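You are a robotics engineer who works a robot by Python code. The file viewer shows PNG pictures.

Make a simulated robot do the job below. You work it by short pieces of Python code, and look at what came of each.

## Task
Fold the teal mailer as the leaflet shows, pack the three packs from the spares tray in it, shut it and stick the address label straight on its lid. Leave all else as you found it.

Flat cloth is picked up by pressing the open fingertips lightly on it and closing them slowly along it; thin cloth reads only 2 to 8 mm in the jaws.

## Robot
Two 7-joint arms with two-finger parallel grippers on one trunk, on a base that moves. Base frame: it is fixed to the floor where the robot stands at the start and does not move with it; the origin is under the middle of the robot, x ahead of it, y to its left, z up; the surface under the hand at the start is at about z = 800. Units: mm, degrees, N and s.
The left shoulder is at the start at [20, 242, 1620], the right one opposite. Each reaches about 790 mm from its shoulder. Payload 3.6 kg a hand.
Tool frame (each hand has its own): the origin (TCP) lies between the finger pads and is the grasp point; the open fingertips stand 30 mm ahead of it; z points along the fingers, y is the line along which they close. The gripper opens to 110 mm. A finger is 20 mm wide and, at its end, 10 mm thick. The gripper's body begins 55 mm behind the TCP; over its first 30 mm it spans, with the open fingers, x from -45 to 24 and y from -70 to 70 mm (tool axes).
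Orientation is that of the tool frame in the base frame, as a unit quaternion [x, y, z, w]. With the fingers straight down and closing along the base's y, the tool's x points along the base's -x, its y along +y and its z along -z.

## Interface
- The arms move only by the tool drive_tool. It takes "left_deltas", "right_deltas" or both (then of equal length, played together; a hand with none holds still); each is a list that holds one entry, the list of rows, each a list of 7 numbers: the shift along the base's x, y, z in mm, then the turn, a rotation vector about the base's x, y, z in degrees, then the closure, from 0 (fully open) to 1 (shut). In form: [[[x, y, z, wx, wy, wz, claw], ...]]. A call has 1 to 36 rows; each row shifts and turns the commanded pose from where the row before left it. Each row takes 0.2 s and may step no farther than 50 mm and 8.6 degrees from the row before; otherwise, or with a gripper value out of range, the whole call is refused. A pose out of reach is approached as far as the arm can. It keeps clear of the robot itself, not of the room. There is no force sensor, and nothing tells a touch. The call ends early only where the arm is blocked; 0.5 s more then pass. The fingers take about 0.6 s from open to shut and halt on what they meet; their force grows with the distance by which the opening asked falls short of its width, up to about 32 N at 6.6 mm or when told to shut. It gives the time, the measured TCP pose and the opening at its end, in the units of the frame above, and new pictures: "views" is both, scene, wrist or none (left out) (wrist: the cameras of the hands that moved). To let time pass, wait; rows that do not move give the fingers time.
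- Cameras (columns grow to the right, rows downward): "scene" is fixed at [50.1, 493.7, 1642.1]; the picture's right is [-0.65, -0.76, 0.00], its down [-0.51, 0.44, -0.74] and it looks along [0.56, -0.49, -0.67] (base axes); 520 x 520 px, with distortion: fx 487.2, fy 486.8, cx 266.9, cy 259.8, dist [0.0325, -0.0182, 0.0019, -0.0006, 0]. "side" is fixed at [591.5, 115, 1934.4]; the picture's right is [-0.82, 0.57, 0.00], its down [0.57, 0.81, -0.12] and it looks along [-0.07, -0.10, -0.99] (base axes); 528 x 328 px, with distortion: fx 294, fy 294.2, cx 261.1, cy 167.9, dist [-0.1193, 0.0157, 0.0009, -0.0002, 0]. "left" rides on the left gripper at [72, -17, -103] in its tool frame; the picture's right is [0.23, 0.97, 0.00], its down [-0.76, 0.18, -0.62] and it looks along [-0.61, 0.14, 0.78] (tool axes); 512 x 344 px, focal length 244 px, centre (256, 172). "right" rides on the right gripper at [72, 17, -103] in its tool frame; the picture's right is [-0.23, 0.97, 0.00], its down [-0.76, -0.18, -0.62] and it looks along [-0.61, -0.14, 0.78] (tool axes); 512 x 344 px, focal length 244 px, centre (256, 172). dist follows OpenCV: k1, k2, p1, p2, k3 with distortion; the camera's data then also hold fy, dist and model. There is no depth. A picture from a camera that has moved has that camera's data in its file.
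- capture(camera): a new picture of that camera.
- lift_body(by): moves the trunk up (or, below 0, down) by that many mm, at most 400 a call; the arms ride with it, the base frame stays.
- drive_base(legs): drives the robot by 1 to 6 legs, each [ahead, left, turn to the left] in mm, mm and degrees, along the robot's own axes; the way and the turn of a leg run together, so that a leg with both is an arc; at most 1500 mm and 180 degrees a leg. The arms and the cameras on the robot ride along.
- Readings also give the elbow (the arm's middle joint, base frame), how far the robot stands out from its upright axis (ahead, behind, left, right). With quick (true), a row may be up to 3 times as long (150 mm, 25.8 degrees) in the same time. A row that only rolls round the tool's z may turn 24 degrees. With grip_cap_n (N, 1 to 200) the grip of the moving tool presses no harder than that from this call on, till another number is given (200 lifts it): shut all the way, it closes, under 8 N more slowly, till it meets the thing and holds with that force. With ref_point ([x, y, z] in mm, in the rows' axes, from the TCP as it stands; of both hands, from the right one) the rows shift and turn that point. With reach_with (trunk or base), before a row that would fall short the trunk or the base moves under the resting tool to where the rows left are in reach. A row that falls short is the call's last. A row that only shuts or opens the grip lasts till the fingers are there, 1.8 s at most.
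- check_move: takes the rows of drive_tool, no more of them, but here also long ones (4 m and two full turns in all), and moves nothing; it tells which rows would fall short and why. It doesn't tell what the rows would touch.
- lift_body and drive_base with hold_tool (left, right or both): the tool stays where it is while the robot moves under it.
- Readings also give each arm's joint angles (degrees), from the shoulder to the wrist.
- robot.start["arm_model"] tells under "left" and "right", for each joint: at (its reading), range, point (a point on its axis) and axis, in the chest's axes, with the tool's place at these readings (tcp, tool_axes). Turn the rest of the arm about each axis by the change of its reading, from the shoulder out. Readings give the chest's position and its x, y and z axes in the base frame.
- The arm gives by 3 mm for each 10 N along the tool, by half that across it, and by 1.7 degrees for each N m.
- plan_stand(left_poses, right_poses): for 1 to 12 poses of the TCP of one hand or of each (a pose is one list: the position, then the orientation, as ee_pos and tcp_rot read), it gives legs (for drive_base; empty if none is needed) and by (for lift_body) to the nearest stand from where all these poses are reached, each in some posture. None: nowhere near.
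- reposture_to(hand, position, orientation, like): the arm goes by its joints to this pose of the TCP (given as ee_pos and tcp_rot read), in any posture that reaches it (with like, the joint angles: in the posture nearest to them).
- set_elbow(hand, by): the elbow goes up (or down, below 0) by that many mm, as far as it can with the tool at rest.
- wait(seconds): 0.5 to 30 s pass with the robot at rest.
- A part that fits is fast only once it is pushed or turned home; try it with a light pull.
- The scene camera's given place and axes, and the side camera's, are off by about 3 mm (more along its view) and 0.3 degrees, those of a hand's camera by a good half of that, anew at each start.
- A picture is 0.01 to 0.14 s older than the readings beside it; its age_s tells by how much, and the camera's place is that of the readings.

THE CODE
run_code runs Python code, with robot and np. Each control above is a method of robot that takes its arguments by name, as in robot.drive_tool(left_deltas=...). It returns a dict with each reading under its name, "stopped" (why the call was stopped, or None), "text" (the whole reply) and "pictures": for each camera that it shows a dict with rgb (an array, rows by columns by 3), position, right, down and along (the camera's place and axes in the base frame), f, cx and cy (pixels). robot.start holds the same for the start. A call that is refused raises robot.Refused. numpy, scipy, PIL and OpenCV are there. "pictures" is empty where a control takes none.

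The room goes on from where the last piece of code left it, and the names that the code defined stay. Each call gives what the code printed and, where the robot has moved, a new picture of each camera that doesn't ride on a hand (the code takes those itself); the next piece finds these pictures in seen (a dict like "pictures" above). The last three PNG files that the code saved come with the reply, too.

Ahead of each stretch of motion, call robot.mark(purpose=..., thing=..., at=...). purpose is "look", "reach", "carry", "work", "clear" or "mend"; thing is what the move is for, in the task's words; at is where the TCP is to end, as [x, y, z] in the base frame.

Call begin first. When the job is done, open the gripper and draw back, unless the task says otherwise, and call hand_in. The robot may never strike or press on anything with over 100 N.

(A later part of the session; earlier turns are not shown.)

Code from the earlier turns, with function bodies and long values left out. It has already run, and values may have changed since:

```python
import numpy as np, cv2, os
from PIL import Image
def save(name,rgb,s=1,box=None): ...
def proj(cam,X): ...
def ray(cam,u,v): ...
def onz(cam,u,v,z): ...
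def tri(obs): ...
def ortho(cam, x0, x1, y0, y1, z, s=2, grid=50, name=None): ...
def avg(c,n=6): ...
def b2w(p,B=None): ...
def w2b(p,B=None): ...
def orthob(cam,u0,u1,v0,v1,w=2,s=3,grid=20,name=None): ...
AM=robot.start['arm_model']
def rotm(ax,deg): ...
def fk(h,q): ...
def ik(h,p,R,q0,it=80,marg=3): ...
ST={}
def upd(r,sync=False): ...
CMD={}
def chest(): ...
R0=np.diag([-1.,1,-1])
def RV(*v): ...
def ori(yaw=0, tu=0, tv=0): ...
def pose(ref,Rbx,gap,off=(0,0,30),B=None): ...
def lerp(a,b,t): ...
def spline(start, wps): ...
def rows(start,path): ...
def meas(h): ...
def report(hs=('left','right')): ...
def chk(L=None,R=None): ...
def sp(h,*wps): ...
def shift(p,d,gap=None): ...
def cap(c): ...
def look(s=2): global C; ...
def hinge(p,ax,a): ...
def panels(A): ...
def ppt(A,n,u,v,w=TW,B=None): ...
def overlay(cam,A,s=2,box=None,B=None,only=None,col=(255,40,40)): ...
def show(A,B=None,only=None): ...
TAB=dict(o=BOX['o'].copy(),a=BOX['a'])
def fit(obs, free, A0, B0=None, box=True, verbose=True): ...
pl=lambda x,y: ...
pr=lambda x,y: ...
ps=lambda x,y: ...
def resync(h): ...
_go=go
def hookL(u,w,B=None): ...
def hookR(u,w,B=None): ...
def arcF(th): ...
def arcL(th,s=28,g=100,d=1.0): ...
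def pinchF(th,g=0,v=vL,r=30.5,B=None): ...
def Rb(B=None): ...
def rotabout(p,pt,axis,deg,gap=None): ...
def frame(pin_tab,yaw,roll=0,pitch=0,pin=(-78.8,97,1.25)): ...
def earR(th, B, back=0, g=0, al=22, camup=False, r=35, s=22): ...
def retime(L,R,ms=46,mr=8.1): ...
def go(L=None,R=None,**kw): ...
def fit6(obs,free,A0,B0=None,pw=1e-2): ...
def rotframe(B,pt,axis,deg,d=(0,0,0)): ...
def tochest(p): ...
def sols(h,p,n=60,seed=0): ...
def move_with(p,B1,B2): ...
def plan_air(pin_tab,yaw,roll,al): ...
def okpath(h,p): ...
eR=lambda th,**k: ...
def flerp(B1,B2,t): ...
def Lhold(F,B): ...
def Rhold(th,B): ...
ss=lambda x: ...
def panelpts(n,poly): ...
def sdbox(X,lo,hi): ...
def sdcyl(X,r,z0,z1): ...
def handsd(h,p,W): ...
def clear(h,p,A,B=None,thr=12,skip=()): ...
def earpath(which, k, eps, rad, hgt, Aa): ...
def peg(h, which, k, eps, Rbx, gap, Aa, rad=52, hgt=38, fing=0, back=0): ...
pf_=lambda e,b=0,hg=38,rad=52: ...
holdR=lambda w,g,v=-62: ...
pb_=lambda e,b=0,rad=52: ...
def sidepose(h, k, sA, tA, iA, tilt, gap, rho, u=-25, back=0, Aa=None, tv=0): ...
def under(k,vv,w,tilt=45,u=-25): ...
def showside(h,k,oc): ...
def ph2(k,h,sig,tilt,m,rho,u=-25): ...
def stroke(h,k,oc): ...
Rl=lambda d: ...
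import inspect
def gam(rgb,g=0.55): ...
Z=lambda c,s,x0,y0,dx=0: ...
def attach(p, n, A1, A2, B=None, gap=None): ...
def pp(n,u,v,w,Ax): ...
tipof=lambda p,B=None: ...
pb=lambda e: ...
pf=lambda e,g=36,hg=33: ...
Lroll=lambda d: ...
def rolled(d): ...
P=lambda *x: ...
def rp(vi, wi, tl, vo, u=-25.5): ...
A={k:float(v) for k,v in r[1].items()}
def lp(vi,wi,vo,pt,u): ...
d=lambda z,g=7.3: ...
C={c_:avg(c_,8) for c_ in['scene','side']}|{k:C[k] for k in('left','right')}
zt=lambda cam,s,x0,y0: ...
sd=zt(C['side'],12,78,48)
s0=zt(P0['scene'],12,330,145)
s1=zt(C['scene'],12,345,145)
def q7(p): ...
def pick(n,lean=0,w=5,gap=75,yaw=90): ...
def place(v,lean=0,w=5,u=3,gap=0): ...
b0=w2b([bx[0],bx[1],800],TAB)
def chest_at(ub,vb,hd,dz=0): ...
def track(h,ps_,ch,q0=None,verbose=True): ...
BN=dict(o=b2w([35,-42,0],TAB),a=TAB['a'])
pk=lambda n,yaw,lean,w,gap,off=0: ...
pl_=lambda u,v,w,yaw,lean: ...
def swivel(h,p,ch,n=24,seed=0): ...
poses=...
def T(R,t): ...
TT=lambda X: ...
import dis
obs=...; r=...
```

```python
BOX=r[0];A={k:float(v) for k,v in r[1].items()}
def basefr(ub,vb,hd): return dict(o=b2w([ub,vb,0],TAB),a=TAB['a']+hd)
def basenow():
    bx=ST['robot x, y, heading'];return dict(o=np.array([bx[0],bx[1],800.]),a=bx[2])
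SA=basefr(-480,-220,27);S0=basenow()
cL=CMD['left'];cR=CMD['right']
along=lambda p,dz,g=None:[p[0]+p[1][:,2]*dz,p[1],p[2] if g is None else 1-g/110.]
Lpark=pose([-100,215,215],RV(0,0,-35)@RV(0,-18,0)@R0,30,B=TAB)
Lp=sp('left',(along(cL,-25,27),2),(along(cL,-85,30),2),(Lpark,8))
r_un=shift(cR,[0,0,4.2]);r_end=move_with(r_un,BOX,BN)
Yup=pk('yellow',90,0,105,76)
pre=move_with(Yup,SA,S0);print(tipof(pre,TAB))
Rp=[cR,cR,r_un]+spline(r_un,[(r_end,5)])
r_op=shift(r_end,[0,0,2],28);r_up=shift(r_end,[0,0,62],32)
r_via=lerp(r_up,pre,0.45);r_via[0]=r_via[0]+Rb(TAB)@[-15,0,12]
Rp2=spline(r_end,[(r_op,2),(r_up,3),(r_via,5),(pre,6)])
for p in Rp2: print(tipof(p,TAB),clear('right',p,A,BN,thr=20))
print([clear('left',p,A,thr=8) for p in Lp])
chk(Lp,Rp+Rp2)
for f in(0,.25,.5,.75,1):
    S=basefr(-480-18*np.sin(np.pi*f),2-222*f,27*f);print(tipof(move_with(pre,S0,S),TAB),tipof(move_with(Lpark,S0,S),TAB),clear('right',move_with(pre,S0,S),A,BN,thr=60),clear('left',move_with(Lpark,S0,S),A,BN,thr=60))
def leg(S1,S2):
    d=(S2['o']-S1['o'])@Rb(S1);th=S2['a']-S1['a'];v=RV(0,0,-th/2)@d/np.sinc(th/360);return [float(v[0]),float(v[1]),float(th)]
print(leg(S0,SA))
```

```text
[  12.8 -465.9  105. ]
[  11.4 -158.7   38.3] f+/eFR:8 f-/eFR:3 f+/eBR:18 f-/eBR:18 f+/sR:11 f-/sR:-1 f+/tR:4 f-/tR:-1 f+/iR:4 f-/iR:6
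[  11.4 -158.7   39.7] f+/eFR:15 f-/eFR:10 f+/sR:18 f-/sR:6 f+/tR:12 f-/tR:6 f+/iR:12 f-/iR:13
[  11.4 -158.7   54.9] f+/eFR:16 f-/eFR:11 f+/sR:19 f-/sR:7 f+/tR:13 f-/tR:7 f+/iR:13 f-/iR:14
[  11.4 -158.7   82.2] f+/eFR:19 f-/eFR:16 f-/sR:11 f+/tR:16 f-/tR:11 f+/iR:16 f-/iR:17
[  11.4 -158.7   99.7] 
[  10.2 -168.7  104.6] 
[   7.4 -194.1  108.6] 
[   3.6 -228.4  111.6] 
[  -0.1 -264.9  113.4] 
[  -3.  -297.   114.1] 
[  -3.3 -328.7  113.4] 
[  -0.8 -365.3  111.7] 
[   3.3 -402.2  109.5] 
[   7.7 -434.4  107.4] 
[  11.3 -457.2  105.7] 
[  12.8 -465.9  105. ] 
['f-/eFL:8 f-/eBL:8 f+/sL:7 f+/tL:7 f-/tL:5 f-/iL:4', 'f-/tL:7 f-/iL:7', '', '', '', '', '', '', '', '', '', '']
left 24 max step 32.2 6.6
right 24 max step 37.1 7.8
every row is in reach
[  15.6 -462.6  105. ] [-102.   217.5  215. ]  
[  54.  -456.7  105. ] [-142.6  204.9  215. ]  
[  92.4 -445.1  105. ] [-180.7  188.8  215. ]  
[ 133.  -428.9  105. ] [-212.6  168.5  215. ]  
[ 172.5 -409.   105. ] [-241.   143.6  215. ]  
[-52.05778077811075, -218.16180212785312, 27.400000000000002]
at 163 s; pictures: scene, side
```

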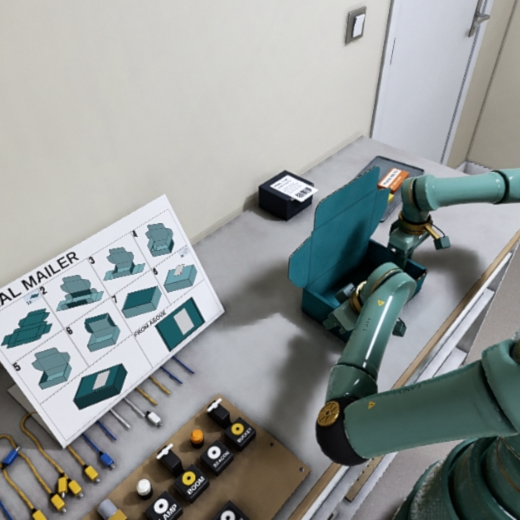

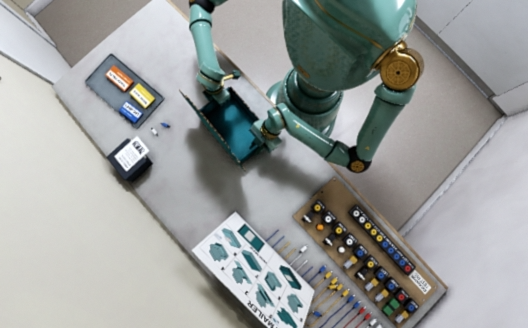

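```python
robot.mark(purpose='carry',thing='the mailer, set square with room in front for its lid',at=[float(x) for x in r_end[0]])
go(Lp[:9],[cR]+Rp)
BOX=BN
robot.mark(purpose='reach',thing='yellow pack in the spares tray',at=[float(x) for x in pk('yellow',90,0,6,76)[0]])
go(Lp[9:],Rp2)
old={h:(CMD[h],meas(h)) for h in CMD}
r=robot.drive_base(legs=[leg(S0,SA)]);upd(r,True);print(r['text'])
S1=basenow();print(w2b(S1['o'],TAB),S1['a']-TAB['a'])
report()
look();show(A)
```

```text
left tip [-90.  207.7 190.6] err [ 0.6 -3.4 -0.9] rot [-0.3 -0.2 -0.2] gap 30.2 / 30.0 q [  54.   48.  -46.  143.  107. -131.   98.] elb [-250.  485.  268.]
right tip [  30.8 -116.2   38.4] err [-0.4 -2.6  0.7] rot [-0.2 -0.1 -0.6] gap 8.8 / 0.0 q [  59.   29.  -62.   92.   97. -120.   92.] elb [-155. -336.  240.]
left tip [-132.   254.8  212.5] err [ 3.1 -1.9 -2.5] rot [-0.4  0.  -0.1] gap 30.2 / 30.0 q [  52.   56.  -36.  140.  120. -128.   79.] elb [-295.  534.  289.]
right tip [ -23.8 -424.6  105.1] err [-1.8 -0.6  0.1] rot [-0.  -0.4 -0.5] gap 76.0 / 76.0 q [  48.   55.  -29.   83.  106. -127.  -12.] elb [-312. -447.  280.]
clock: 171.6
left_ee_pos: [241.3, -31.7, 1039.5]
left_tcp_rot: [-0.005, 0.987, -0.003, 0.159]
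left_finger_gap: 30.2
left_joint angles: [52.5, 55.8, -35.7, 140.1, 120.0, -127.5, 78.7]
left_elbow: [-41.5, 95.7, 1094.1]
right_ee_pos: [736.9, -522.0, 936.1]
right_tcp_rot: [0.777, -0.63, 0.002, -0.004]
right_finger_gap: 76.0
right_joint angles: [47.4, 55.2, -29.0, 83.0, 106.3, -126.6, -11.5]
right_elbow: [518.6, -708.0, 1081.6]
trunk travel left (down, up): [-324.0, 439.0]
robot x, y, heading: [64.5, -429.4, 35.8]
stands out: [554.0, 307.0, 564.0, 562.0]
chest position: [102.7, -401.5, 1210.4]
chest axes: [[0.8086, 0.5745, -0.127], [-0.5793, 0.8151, -0.0004], [0.1033, 0.0739, 0.9919]]
[-482.28581963 -218.7605528     0.        ] 27.699999999999996
left tip [-276.9  190.6  211. ] err [0. 0. 0.] rot [0. 0. 0.] gap 30.2 / 30.0 q [  52.   56.  -36.  140.  120. -128.   79.] elb [-548.  358.  294.]
right tip [ 135.6 -363.1  106.1] err [0. 0. 0.] rot [0. 0. 0.] gap 76.0 / 76.0 q [  47.   55.  -29.   83.  106. -127.  -12.] elb [-107. -517.  282.]
at 172 s; pictures: scene, side, a.png, b.png, c.png
```

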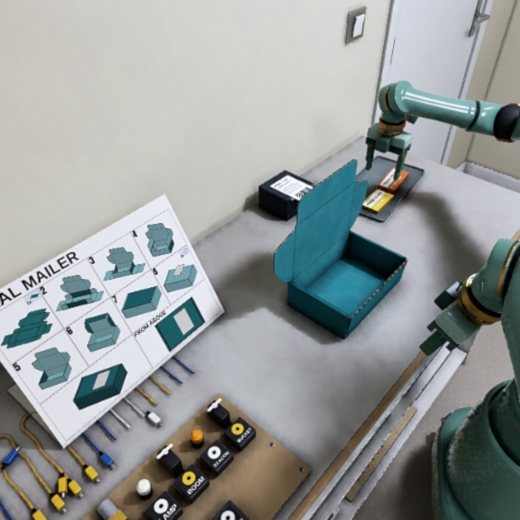

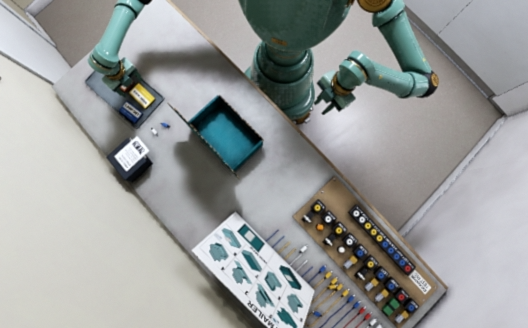

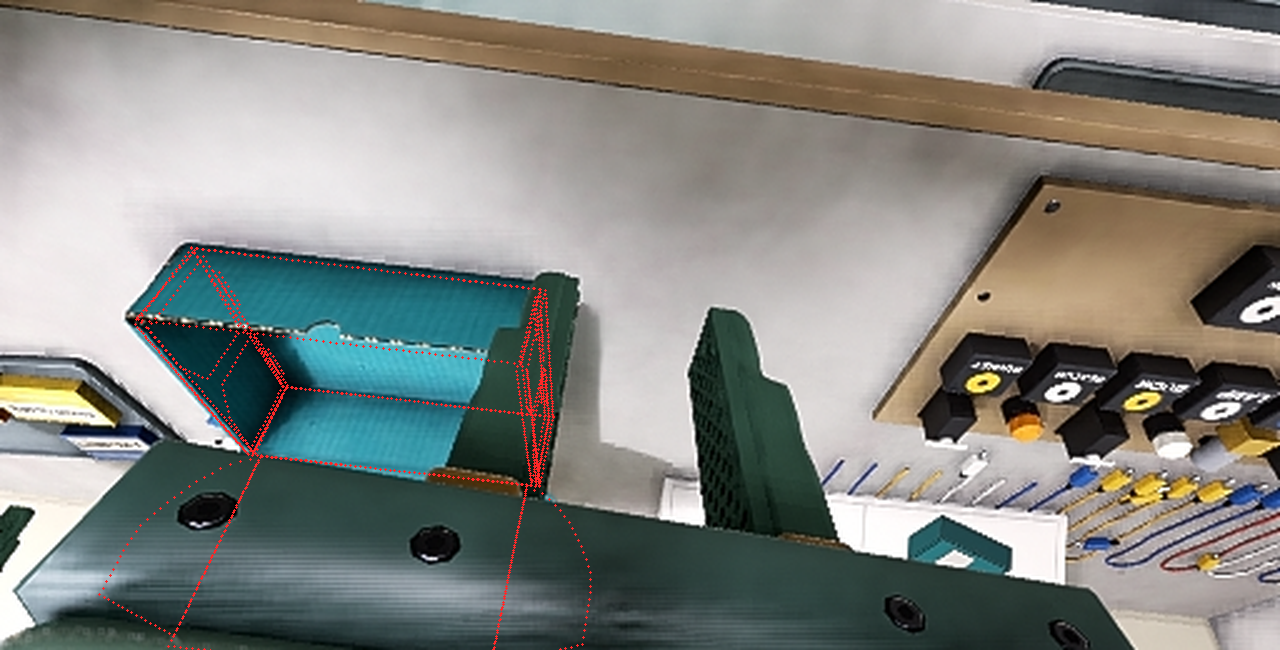

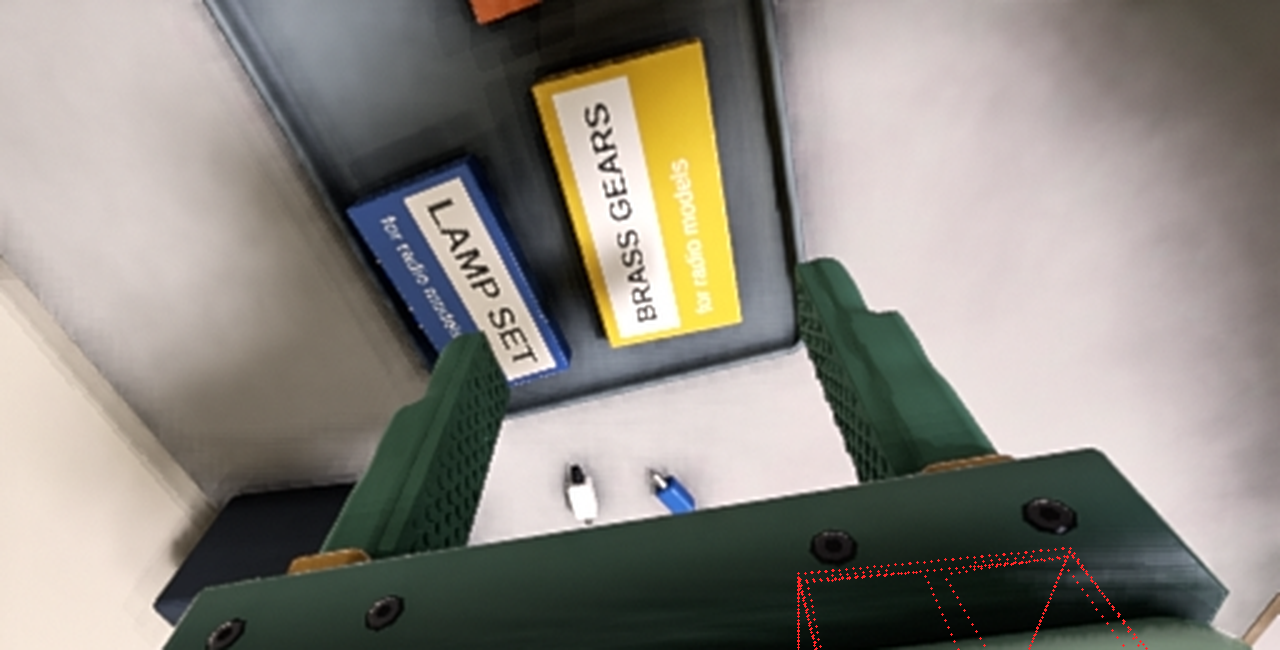

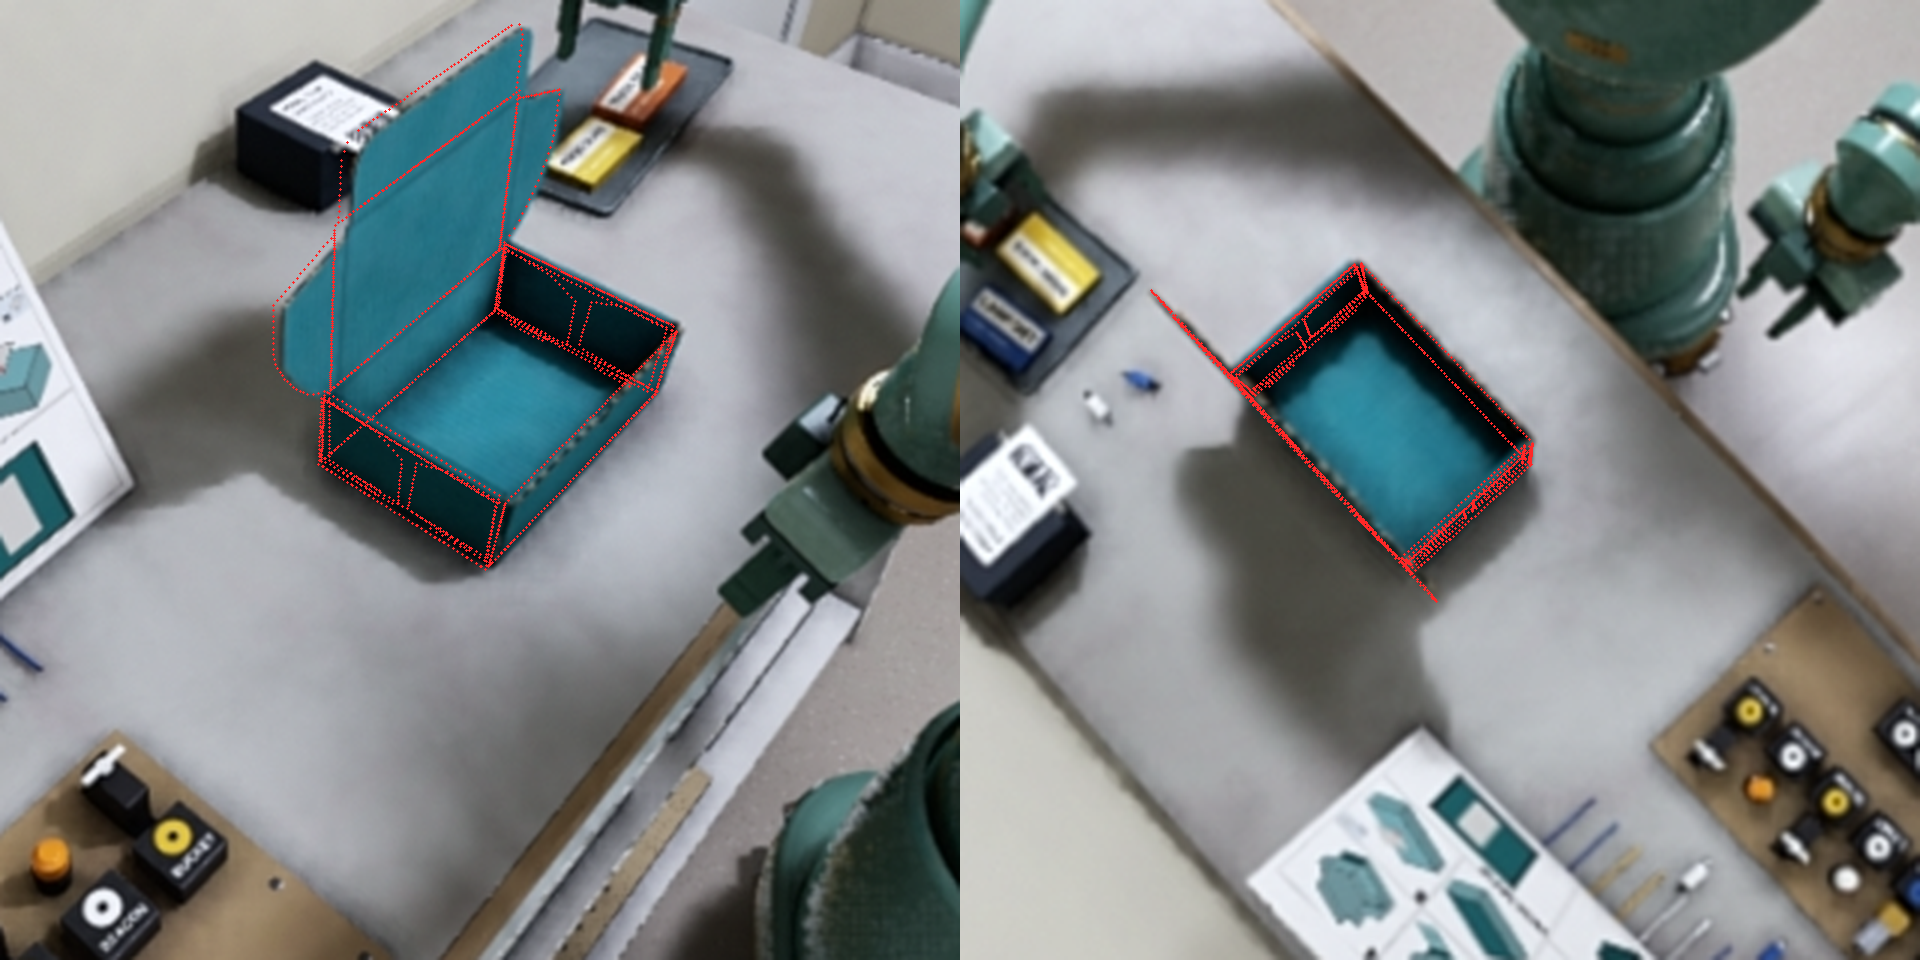

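```python
C['right']=avg('right',5)
save('a.png',gam(C['right']['rgb'],.75),5.5,(110,0,340,190))
p3=lambda x,y:(C['right'],*pr(x,y)[1])
for nm,a,b,c_ in[('yBR',(532,87),sd(612,535),s0(570,520)),('yFR',(702,40),sd(732,418),s1(595,597)),('yFL',(742,322),sd(928,605),None),('yBL',(612,348),sd(808,728),s0(365,712)),('bBR',(347,208),sd(492,750),s0(250,462)),('bFR',(466,158),sd(585,630),s0(425,520)),('bFL',(567,368),sd(782,785),s0(275,695))]:
    X,e=tri([p3(*a),b]+([c_] if c_ else []));print(nm,TT(X),np.round(e,1).tolist(),TT(onz(*p3(*a),815)),TT(onz(*p3(*a),820)))
```

```text
yBR [ 200.4 -450.9   23.5] [[-2.2, -2.0], [1.0, -0.5], [-0.9, -0.4]] [ 200.7 -448.1   15. ] [ 199.8 -448.8   20. ]
yFR [ 145.  -454.7   23.2] [[0.2, -2.6], [0.7, -0.3], [-1.0, -0.5]] [ 144.8 -452.2   15. ] [ 145.1 -452.7   20. ]
yFL [ 139.9 -355.4   22.4] [[-0.9, 0.2], [0.2, -0.2]] [ 138.3 -351.3   15. ] [ 138.8 -354.1   20. ]
yBL [ 194.6 -351.4   20.2] [[-1.8, -0.5], [0.7, -0.5], [-0.6, -0.3]] [ 193.7 -347.6   15. ] [ 192.9 -350.5   20. ]
bBR [ 278.2 -423.7   19.7] [[-3.1, -1.2], [1.0, -0.8], [-1.1, -0.1]] [ 278.4 -421.1   15. ] [ 275.8 -422.4   20. ]
bFR [ 229.6 -432.9   19.5] [[-2.3, -1.3], [0.9, -0.3], [-0.5, -0.4]] [ 229.4 -430.7   15. ] [ 227.8 -431.7   20. ]
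bFL [ 214.9 -343.6   19.1] [[-0.9, -0.2], [0.4, -0.5], [-0.5, -0.1]] [ 215.  -340.7   15. ] [ 213.8 -343.8   20. ]
at 172 s; pictures: a.png
```

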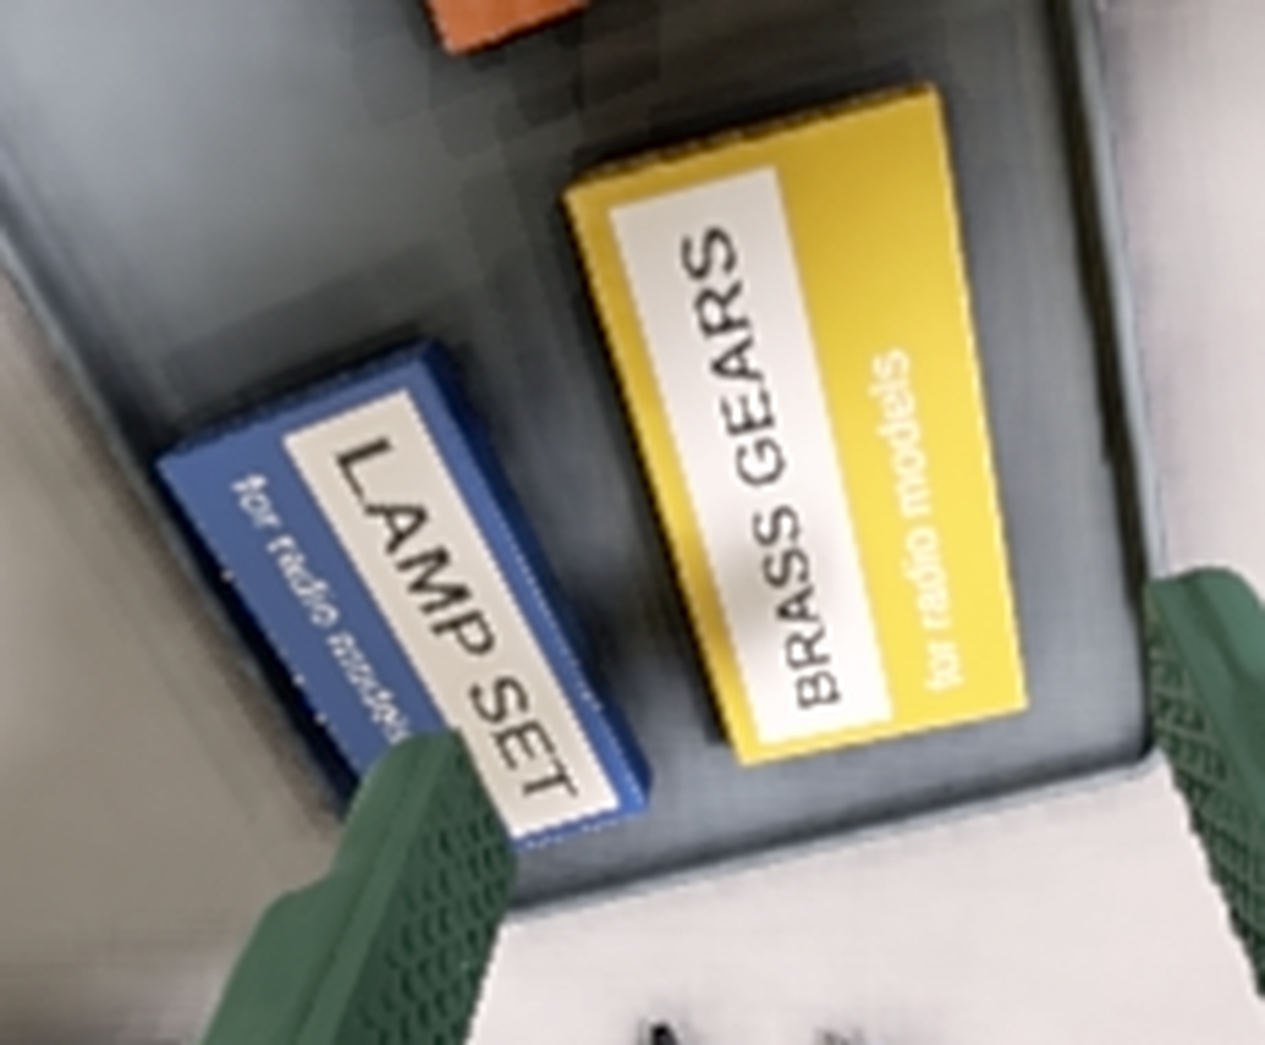

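```python
z3=zt(C['right'],5.5,110,0)
for nm,a,z in[('rim front inner',(1085,350),803),('rim front top',(1118,350),808),('rim left',(850,835),808),('rim left2',(560,905),808),('rim back',(100,380),808),('blue FR top',(420,345),820),('blue FL top',(645,812),820),('blue FL bottom',(650,775),803),('blue BR',(155,458),820),('yel BL bot',(705,735),803),('orange',(447,55),820),('orange2',(585,5),820)]:
    print(nm,TT(onz(*z3(*a),z)))
PKc=dict(blue=(244.5,-383,9.5),yellow=(169.2,-401.5,3.8),orange=(193,-532,7.7))
obs=[(*pl(129,318),'F',-151.3,-120.5,1.25),(*pl(188,245),'sR',-78.5,-122.7,0),(*pl(252,452),'B',151.3,-115),(*ps(680,324),'F',-151.3,-120,1.25),(*ps(508,506),'F',-151.3,120,1.25),(*ps(326,398),'B',151.3,121),(*ps(505,243),'B',151.3,-119),(*ps(282,305),'wL',277,176),(*ps(564,92),'wR',277,-176),(*ps(1358,261),'F',-151.3,-121,1.25),(*ps(1531,442),'F',-151.3,121,1.25)]
r=fit(obs,['F','B','lid'],A)
```

```text
rim front inner [ 123.9 -410.2    3. ]
rim front top [ 119.4 -410.7    8. ]
rim left [ 175.8 -323.8    8. ]
rim left2 [ 240.3 -315.7    8. ]
rim back [ 286. -433.    8.]
blue FR top [ 227.8 -432.2   20. ]
blue FL top [ 213.5 -343.3   20. ]
blue FL bottom [ 214.6 -341.5    3. ]
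blue BR [ 276.4 -422.5   20. ]
yel BL bot [ 201.6 -348.9    3. ]
orange [ 211.4 -467.5   20. ]
orange2 [ 191.2 -469.9   20. ]
box in table frame [ 34.1 -44.2] yaw 0.18 {'F': np.float64(86.5), 'B': np.float64(90.0), 'lid': np.float64(0.4)} res mm [[0.2, 0.4], [-2.0, 1.1], [1.5, 1.6], [-1.1, 3.6], [-0.6, -2.5], [0.3, -1.2], [1.2, 2.0], [-0.6, 1.1], [0.6, -1.5], [-0.1, -1.2], [1.3, -0.6]]
at 172 s; pictures: none, as the robot has not moved
```

```python
BOX=r[0];A={k:float(v) for k,v in r[1].items()};BN=BOX
PKc['orange']=(191.5,-532,7.7)
tp=lambda u,v,w,yaw,lean,g:pose([u,v,w],RV(0,0,yaw)@RV(0,lean,0)@R0,g,B=TAB)
bp=lambda u,v,w,yaw,lean,g:pose([u,v,w],RV(0,0,yaw)@RV(0,lean,0)@R0,g)
G=pk('yellow',90,0,7.5,68)
down=sp('right',(pk('yellow',90,0,45,68),2),(G,3))
Gc=shift(G,[0,0,0],49)
yplace=bp(-24,-33,7.5,90,0,49)
carry=spline(Gc,[(shift(Gc,[-4,0,45]),2),(tp(55,-365,100,92,0,49),4),(tp(8,-260,110,90,0,49),3),(bp(-25,-45,104,90,0,49),5),(bp(-24,-33,60,90,0,49),2)])
for p in carry: print(tipof(p),clear('right',p,A,thr=35))
chk(None,down+[Gc]+carry+[yplace])
robot.mark(purpose='reach',thing='yellow pack (brass gears)',at=[float(x) for x in G[0]])
go(None,down+[Gc])
look()
```

```text
[ 132.8 -357.9   26. ] 
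[ 130.  -357.7   52.5] 
[ 115.  -354.1   68. ] 
[  84.3 -345.3   81.8] 
[  48.9 -333.6   92.7] 
[  19.9 -320.9  100. ] 
[  -1.3 -295.6  104.8] 
[ -18.2 -255.3  108.5] 
[ -26.8 -215.7  110. ] 
[ -28.6 -177.8  109.8] 
[ -28.7 -135.7  109.1] f+/sR:34 f-/sR:34 f+/tR:34 f-/tR:34
[-27.6 -95.5 108. ] bar/lid:34 bar/tuck:34 bar/wR:34 f+/tR:35 f-/tR:35 f+/iR:35 f-/iR:35
[-26.1 -63.3 106.3] bar/lid:33 bar/tuck:33
[-25. -45. 104.] bar/lid:32 bar/tuck:31
[-24.3 -36.7  81.3] f+/F:24 bar/lid:31 bar/tuck:32
[-24. -33.  60.] f+/F:20 bar/lid:31
right 23 max step 52.5 0.8
every row is in reach
right tip [ 132.5 -357.5    6.6] err [-1.5  0.3 -0.9] rot [-0.2 -0.1 -0. ] gap 54.3 / 49.0 q [  40.   48.  -28.   74.   90. -111.  -25.] elb [-120. -496.  241.]
at 174 s; pictures: scene, side, a.png, b.png, c.png
```

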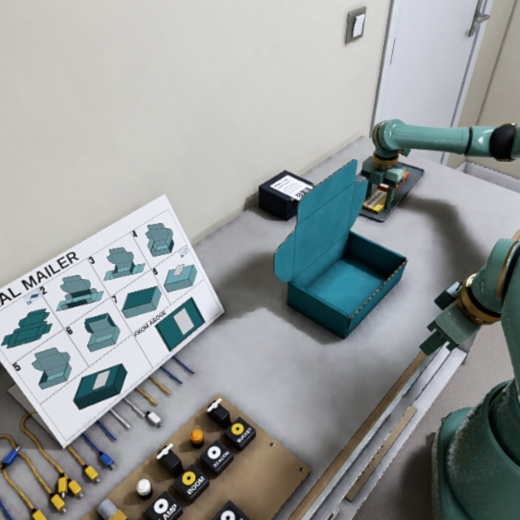

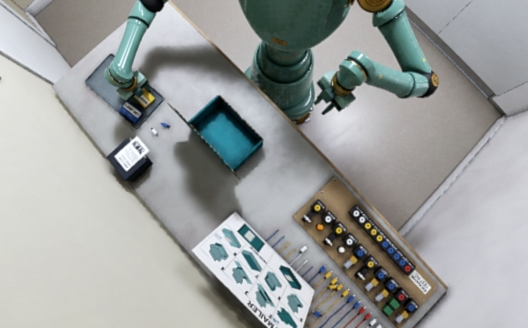

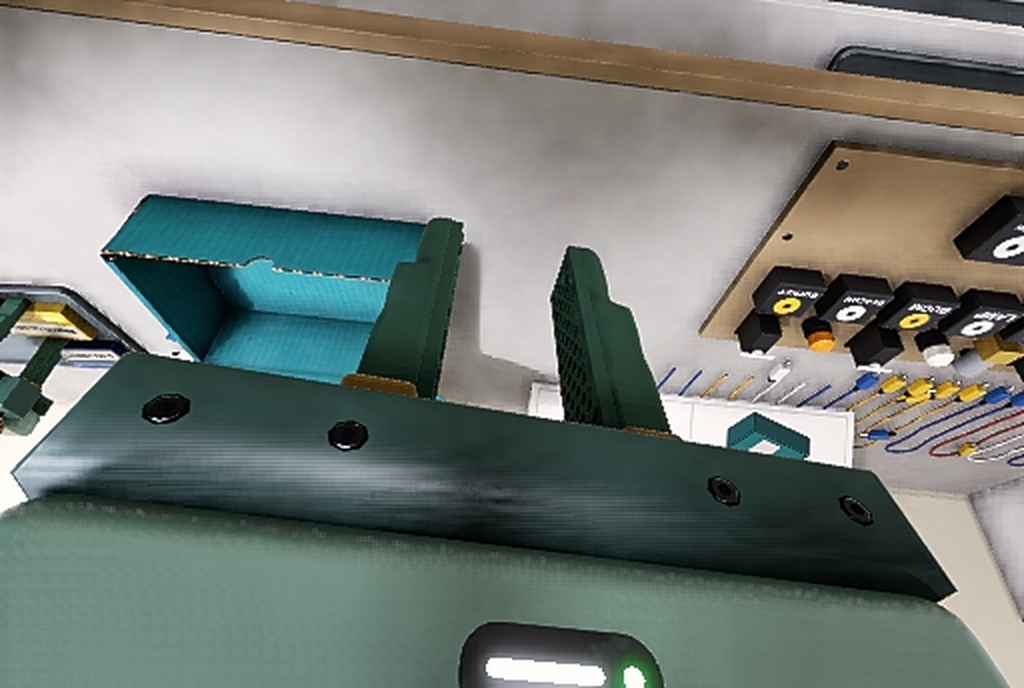

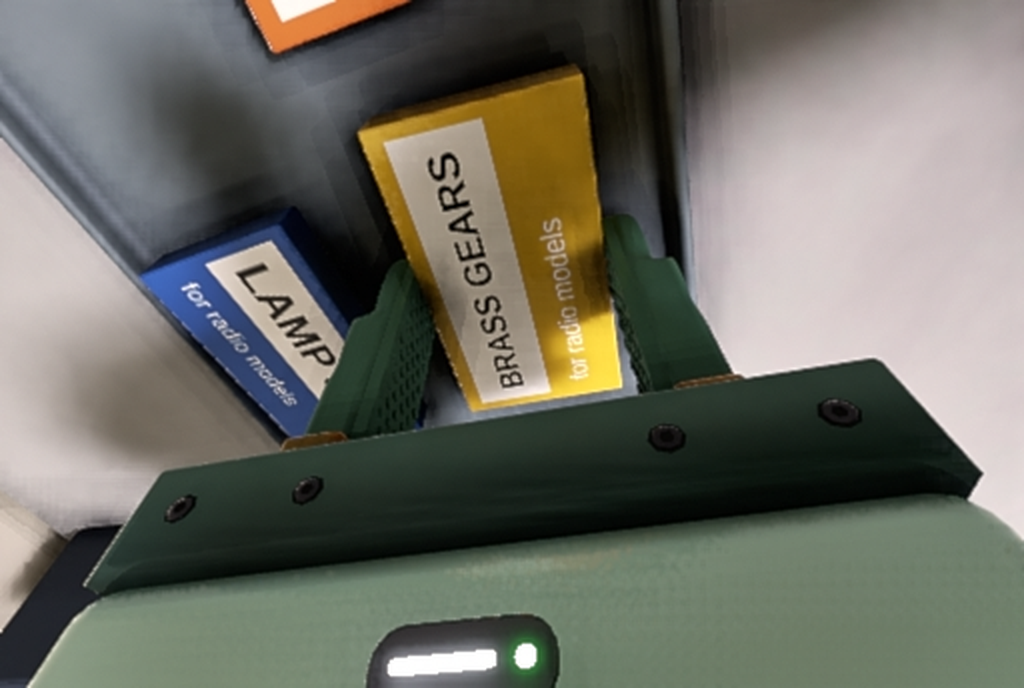

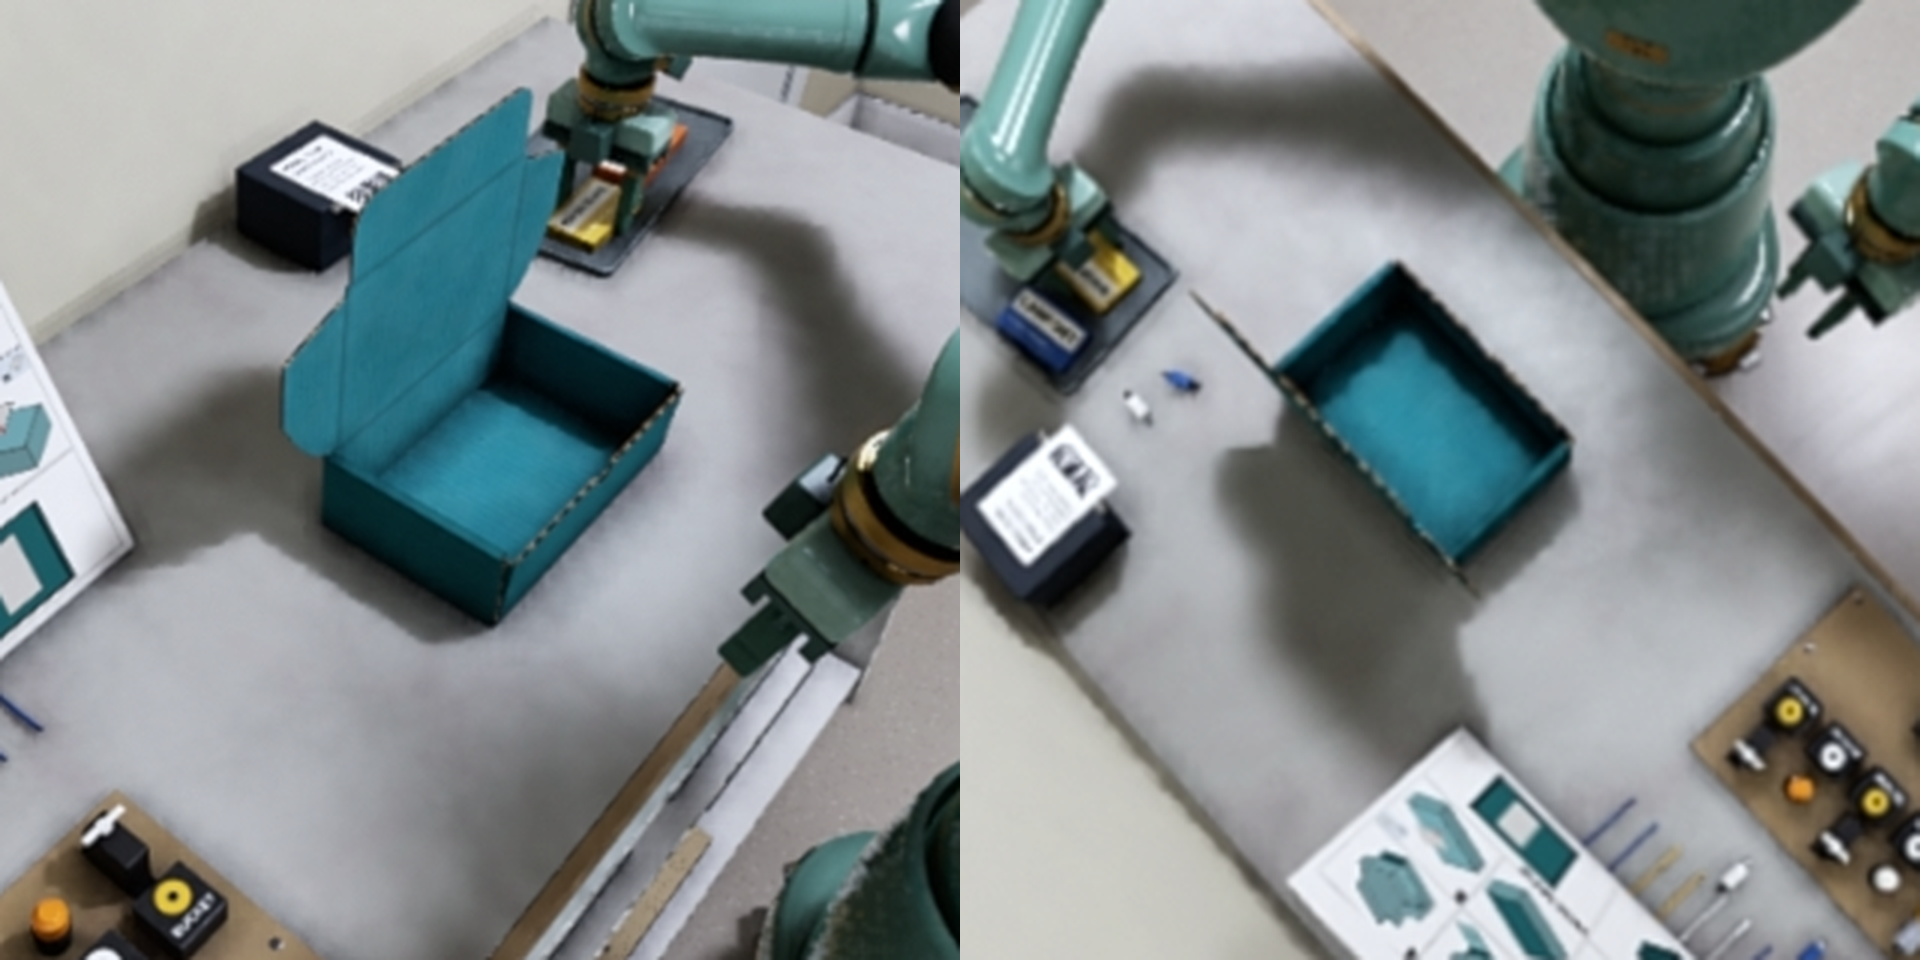

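```python
z4=zt(C['right'],2,0,0)
for nm,a,b in[('bBR',(141,275),(155,458)),('bFR',(293,208),(420,345)),('oBL',(274,55),(447,55))]:
    X,e=tri([z4(*a),z3(*b)]);print(nm,TT(X),np.round(e,1).tolist(),TT(onz(*z4(*a),819)))
print(TT(onz(*z4(410,3),819)),TT(onz(*z4(243,0),819)))
robot.mark(purpose='carry',thing='yellow pack (brass gears) into the mailer',at=[float(x) for x in yplace[0]])
carry=spline(Gc,[(shift(Gc,[-4,0,45]),2),(tp(55,-365,100,92,0,49),4),(tp(8,-260,110,90,0,49),3),(bp(-25,-45,104,90,0,49),5),(bp(-24,-33,55,90,0,49),2),(bp(-24,-33,14,90,0,49),2),(shift(yplace,[0,0,0.5]),1)])
go(None,carry)
look();show(A)
```

```text
bBR [ 279.3 -420.2   14. ] [[-1.4, -1.1], [0.7, 0.8]] [ 274.2 -421.5   19. ]
bFR [ 235.3 -426.    -5.4] [[-1.3, -1.1], [0.8, 0.8]] [ 221.8 -433.5   19. ]
oBL [ 212.8 -467.    14. ] [[-0.3, -0.6], [0.1, 0.3]] [ 210.6 -467.1   19. ]
[ 178.5 -471.3   19. ] [ 212.4 -477.4   19. ]
right tip [-24.  -31.2   5.6] err [-0.1  1.8 -2.4] rot [-0.1 -0.1 -0.1] gap 54.3 / 49.0 q [  52.   15.  -54.   81.   86. -123.   27.] elb [-119. -304.  202.]
at 178 s; pictures: scene, side, a.png, b.png, c.png
```

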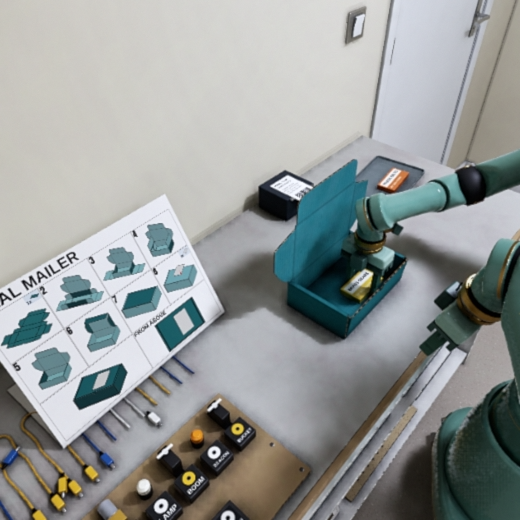

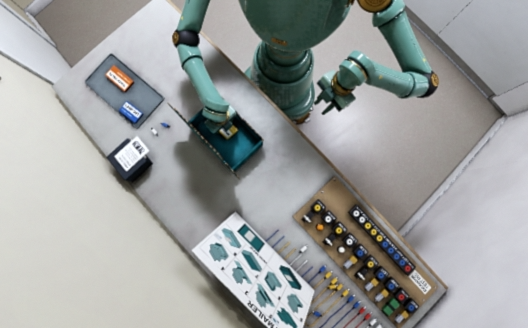

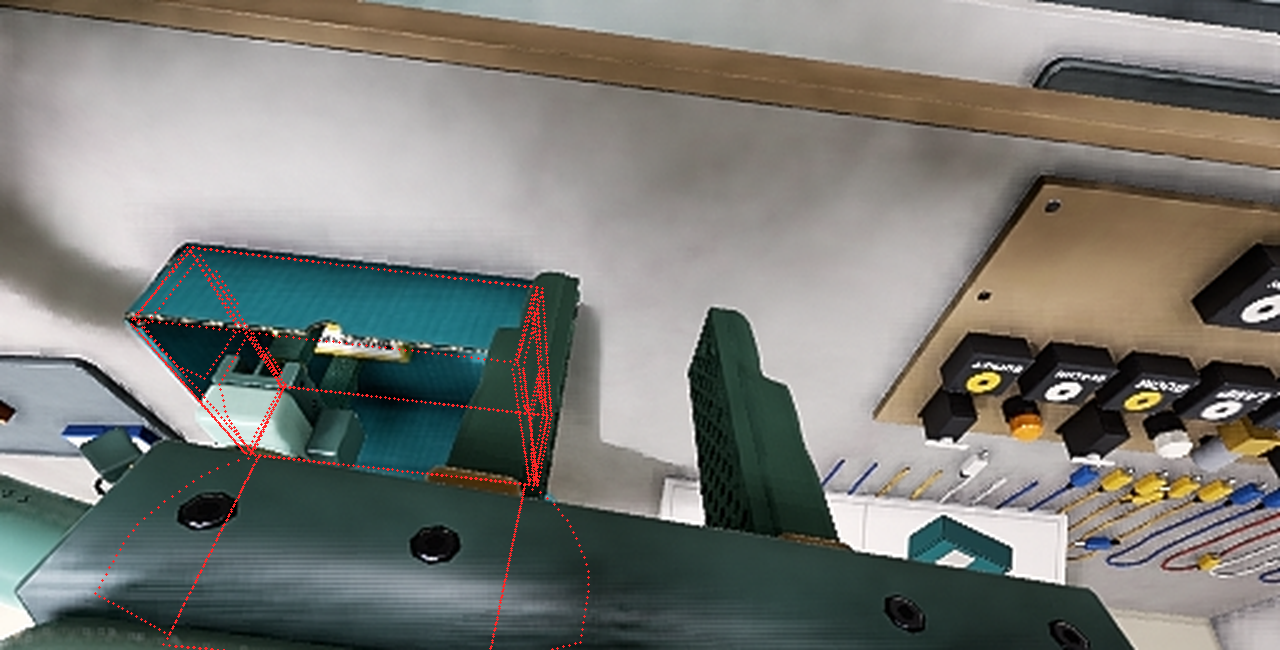

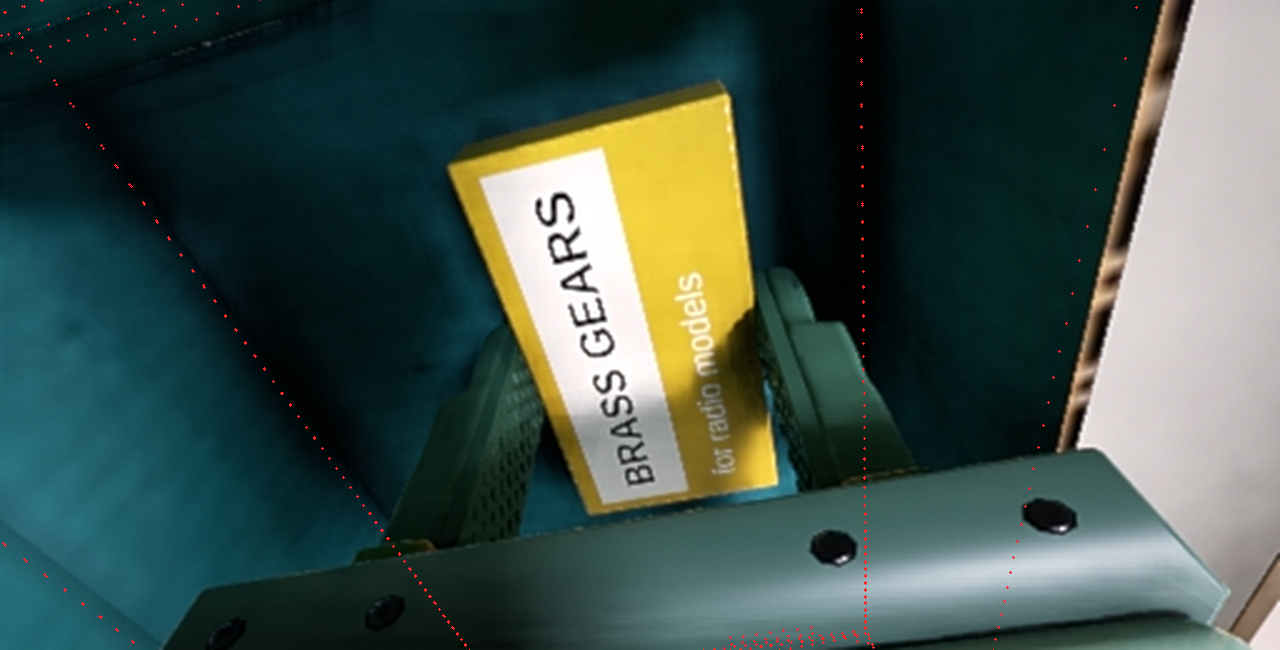

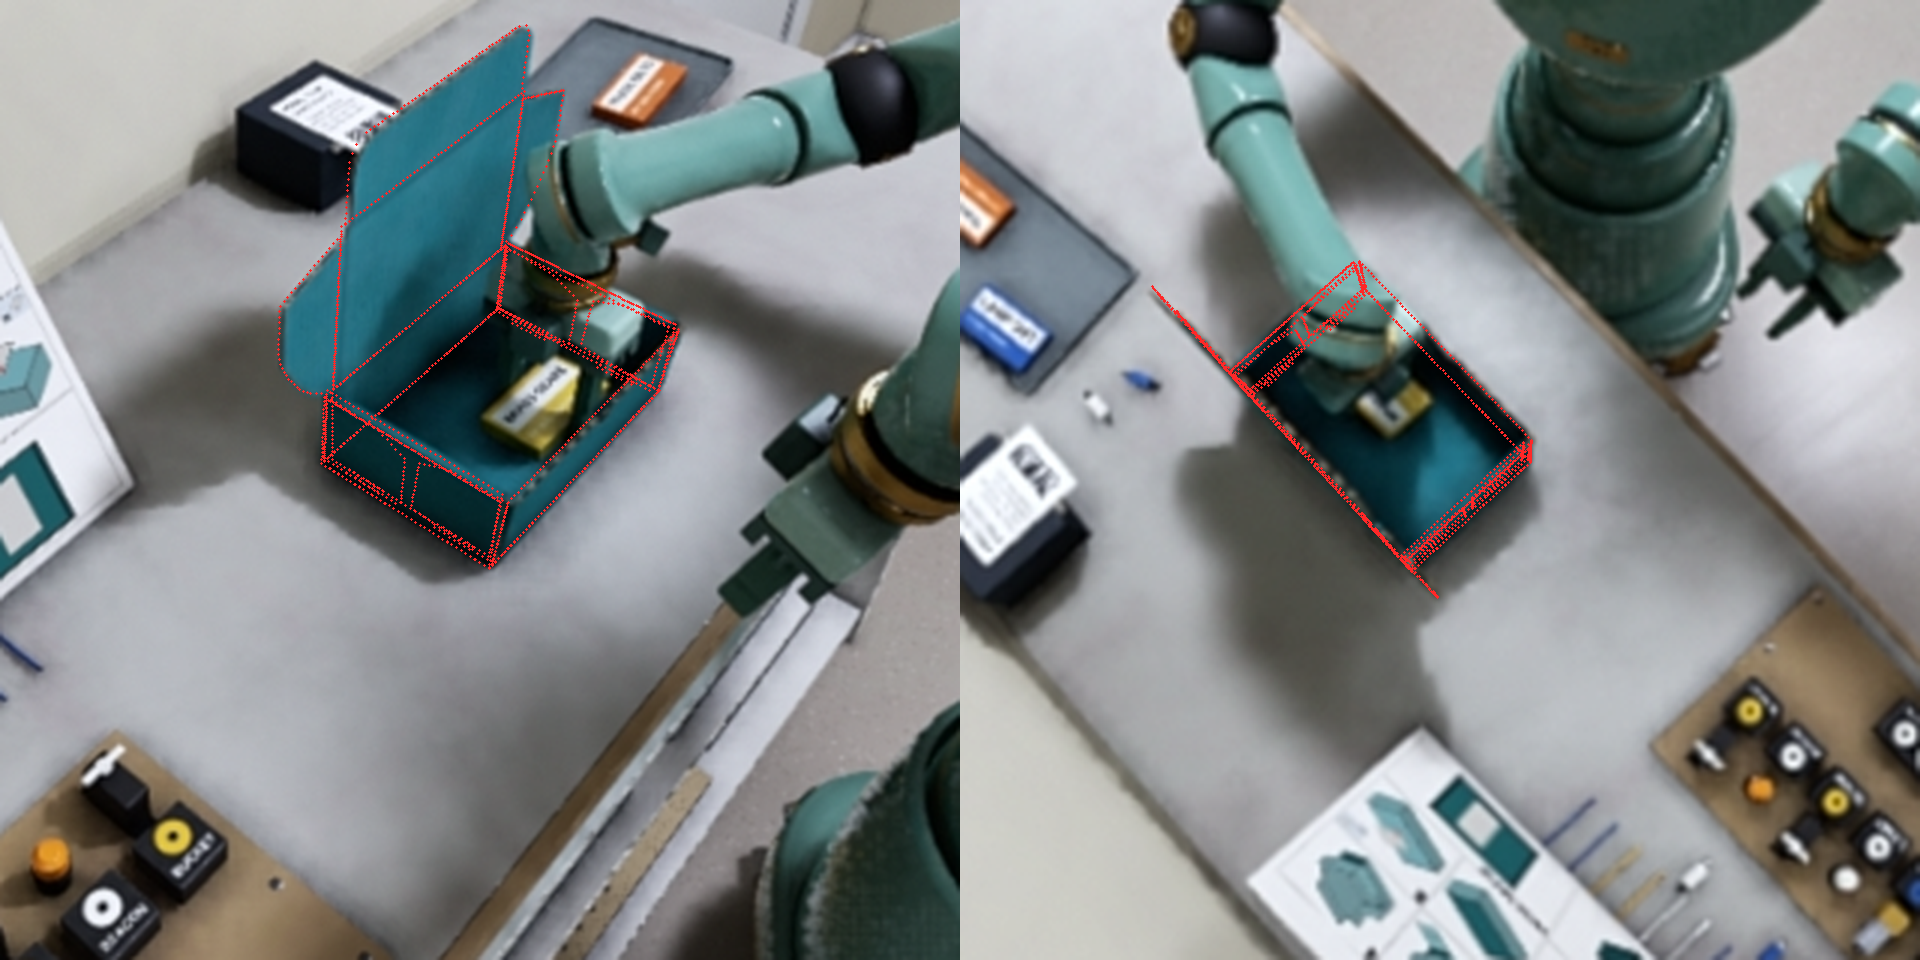

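```python
c=CMD['right']
Bg=pk('blue',0,-20,10.5,100);Bup=along(Bg,-62)
path=[shift(c,[0,0,0],64)]+spline(shift(c,[0,0,0],64),[(bp(-24,-33,50,90,0,66),2),(bp(-26,-60,104,85,0,72),2),(tp(15,-280,112,45,-10,95),6),(tp(110,-370,95,20,-17,100),4),(Bup,4)])
for p in path: print(tipof(p),clear('right',p,A,thr=25))
chk(None,path)
robot.mark(purpose='clear',thing='yellow pack (brass gears)',at=[float(x) for x in path[3][0]])
go(None,path[:1])
robot.mark(purpose='reach',thing='blue pack (lamp set)',at=[float(x) for x in Bg[0]])
go(None,path[1:])
look()
def drawpack(cam,u,v,a,L,W,z=18.5,s=2.5,box=(0,0,512,260)):
    im=np.array(Image.fromarray(gam(cam['rgb'],.8)).crop(box).resize((int((box[2]-box[0])*s),int((box[3]-box[1])*s)),Image.LANCZOS))
    cs=np.array([[-W/2,-L/2,0],[W/2,-L/2,0],[W/2,L/2,0],[-W/2,L/2,0]])@RV(0,0,a).T+[u,v,z];Wd=b2w(cs,TAB)
    for a_,b_ in zip(Wd,np.roll(Wd,-1,0)):
        for p in proj(cam,a_+np.linspace(0,1,20)[:,None]*(b_-a_)): cv2.circle(im,(int(round((p[0]+.5-box[0])*s-.5)),int(round((p[1]+.5-box[1])*s-.5))),2,(255,0,0),-1)
    return im
Image.fromarray(drawpack(C['right'],*PKc['blue'],89,49)).save('b.png')
```

```text
[-24. -33.   8.] f+/base:5 f-/base:5 f+/F:8 bar/F:18
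[-24.  -33.   23.1] f+/base:21 f-/base:21 f+/F:8
[-24. -33.  50.] f+/F:9
[-24.7 -42.1  82.2] f+/F:15
[-26. -60. 104.] 
[-27.  -81.6 106.5] 
[ -27.8 -110.3  108.5] 
[ -28.  -143.1  110. ] 
[ -27. -177.  111.] 
[ -24.4 -208.9  111.7] 
[ -19.8 -235.8  112. ] 
[  -6.6 -262.3  110.4] 
[  17.1 -290.6  106.2] 
[  46.  -314.   100.6] 
[  74.9 -326.1   95. ] 
[ 107.9 -331.1   88. ] 
[ 145.3 -336.6   79.3] 
[ 175.8 -341.1   71.9] 
[ 188.4 -342.9   68.8] 
right 19 max step 38.1 8.0
every row is in reach
right tip [-23.4 -31.8   5.3] err [ 0.6  1.3 -2.7] rot [-0.1 -0.1 -0. ] gap 64.1 / 64.0 q [  52.   15.  -54.   81.   86. -122.   27.] elb [-119. -304.  202.]
right tip [ 189.6 -341.    69. ] err [1.2 1.9 0.2] rot [0.  0.1 0.1] gap 99.2 / 100.0 q [ 41.  55. -31.  85.  79. -93.  59.] elb [-123. -519.  268.]
at 183 s; pictures: scene, side, a.png, c.png, b.png
```

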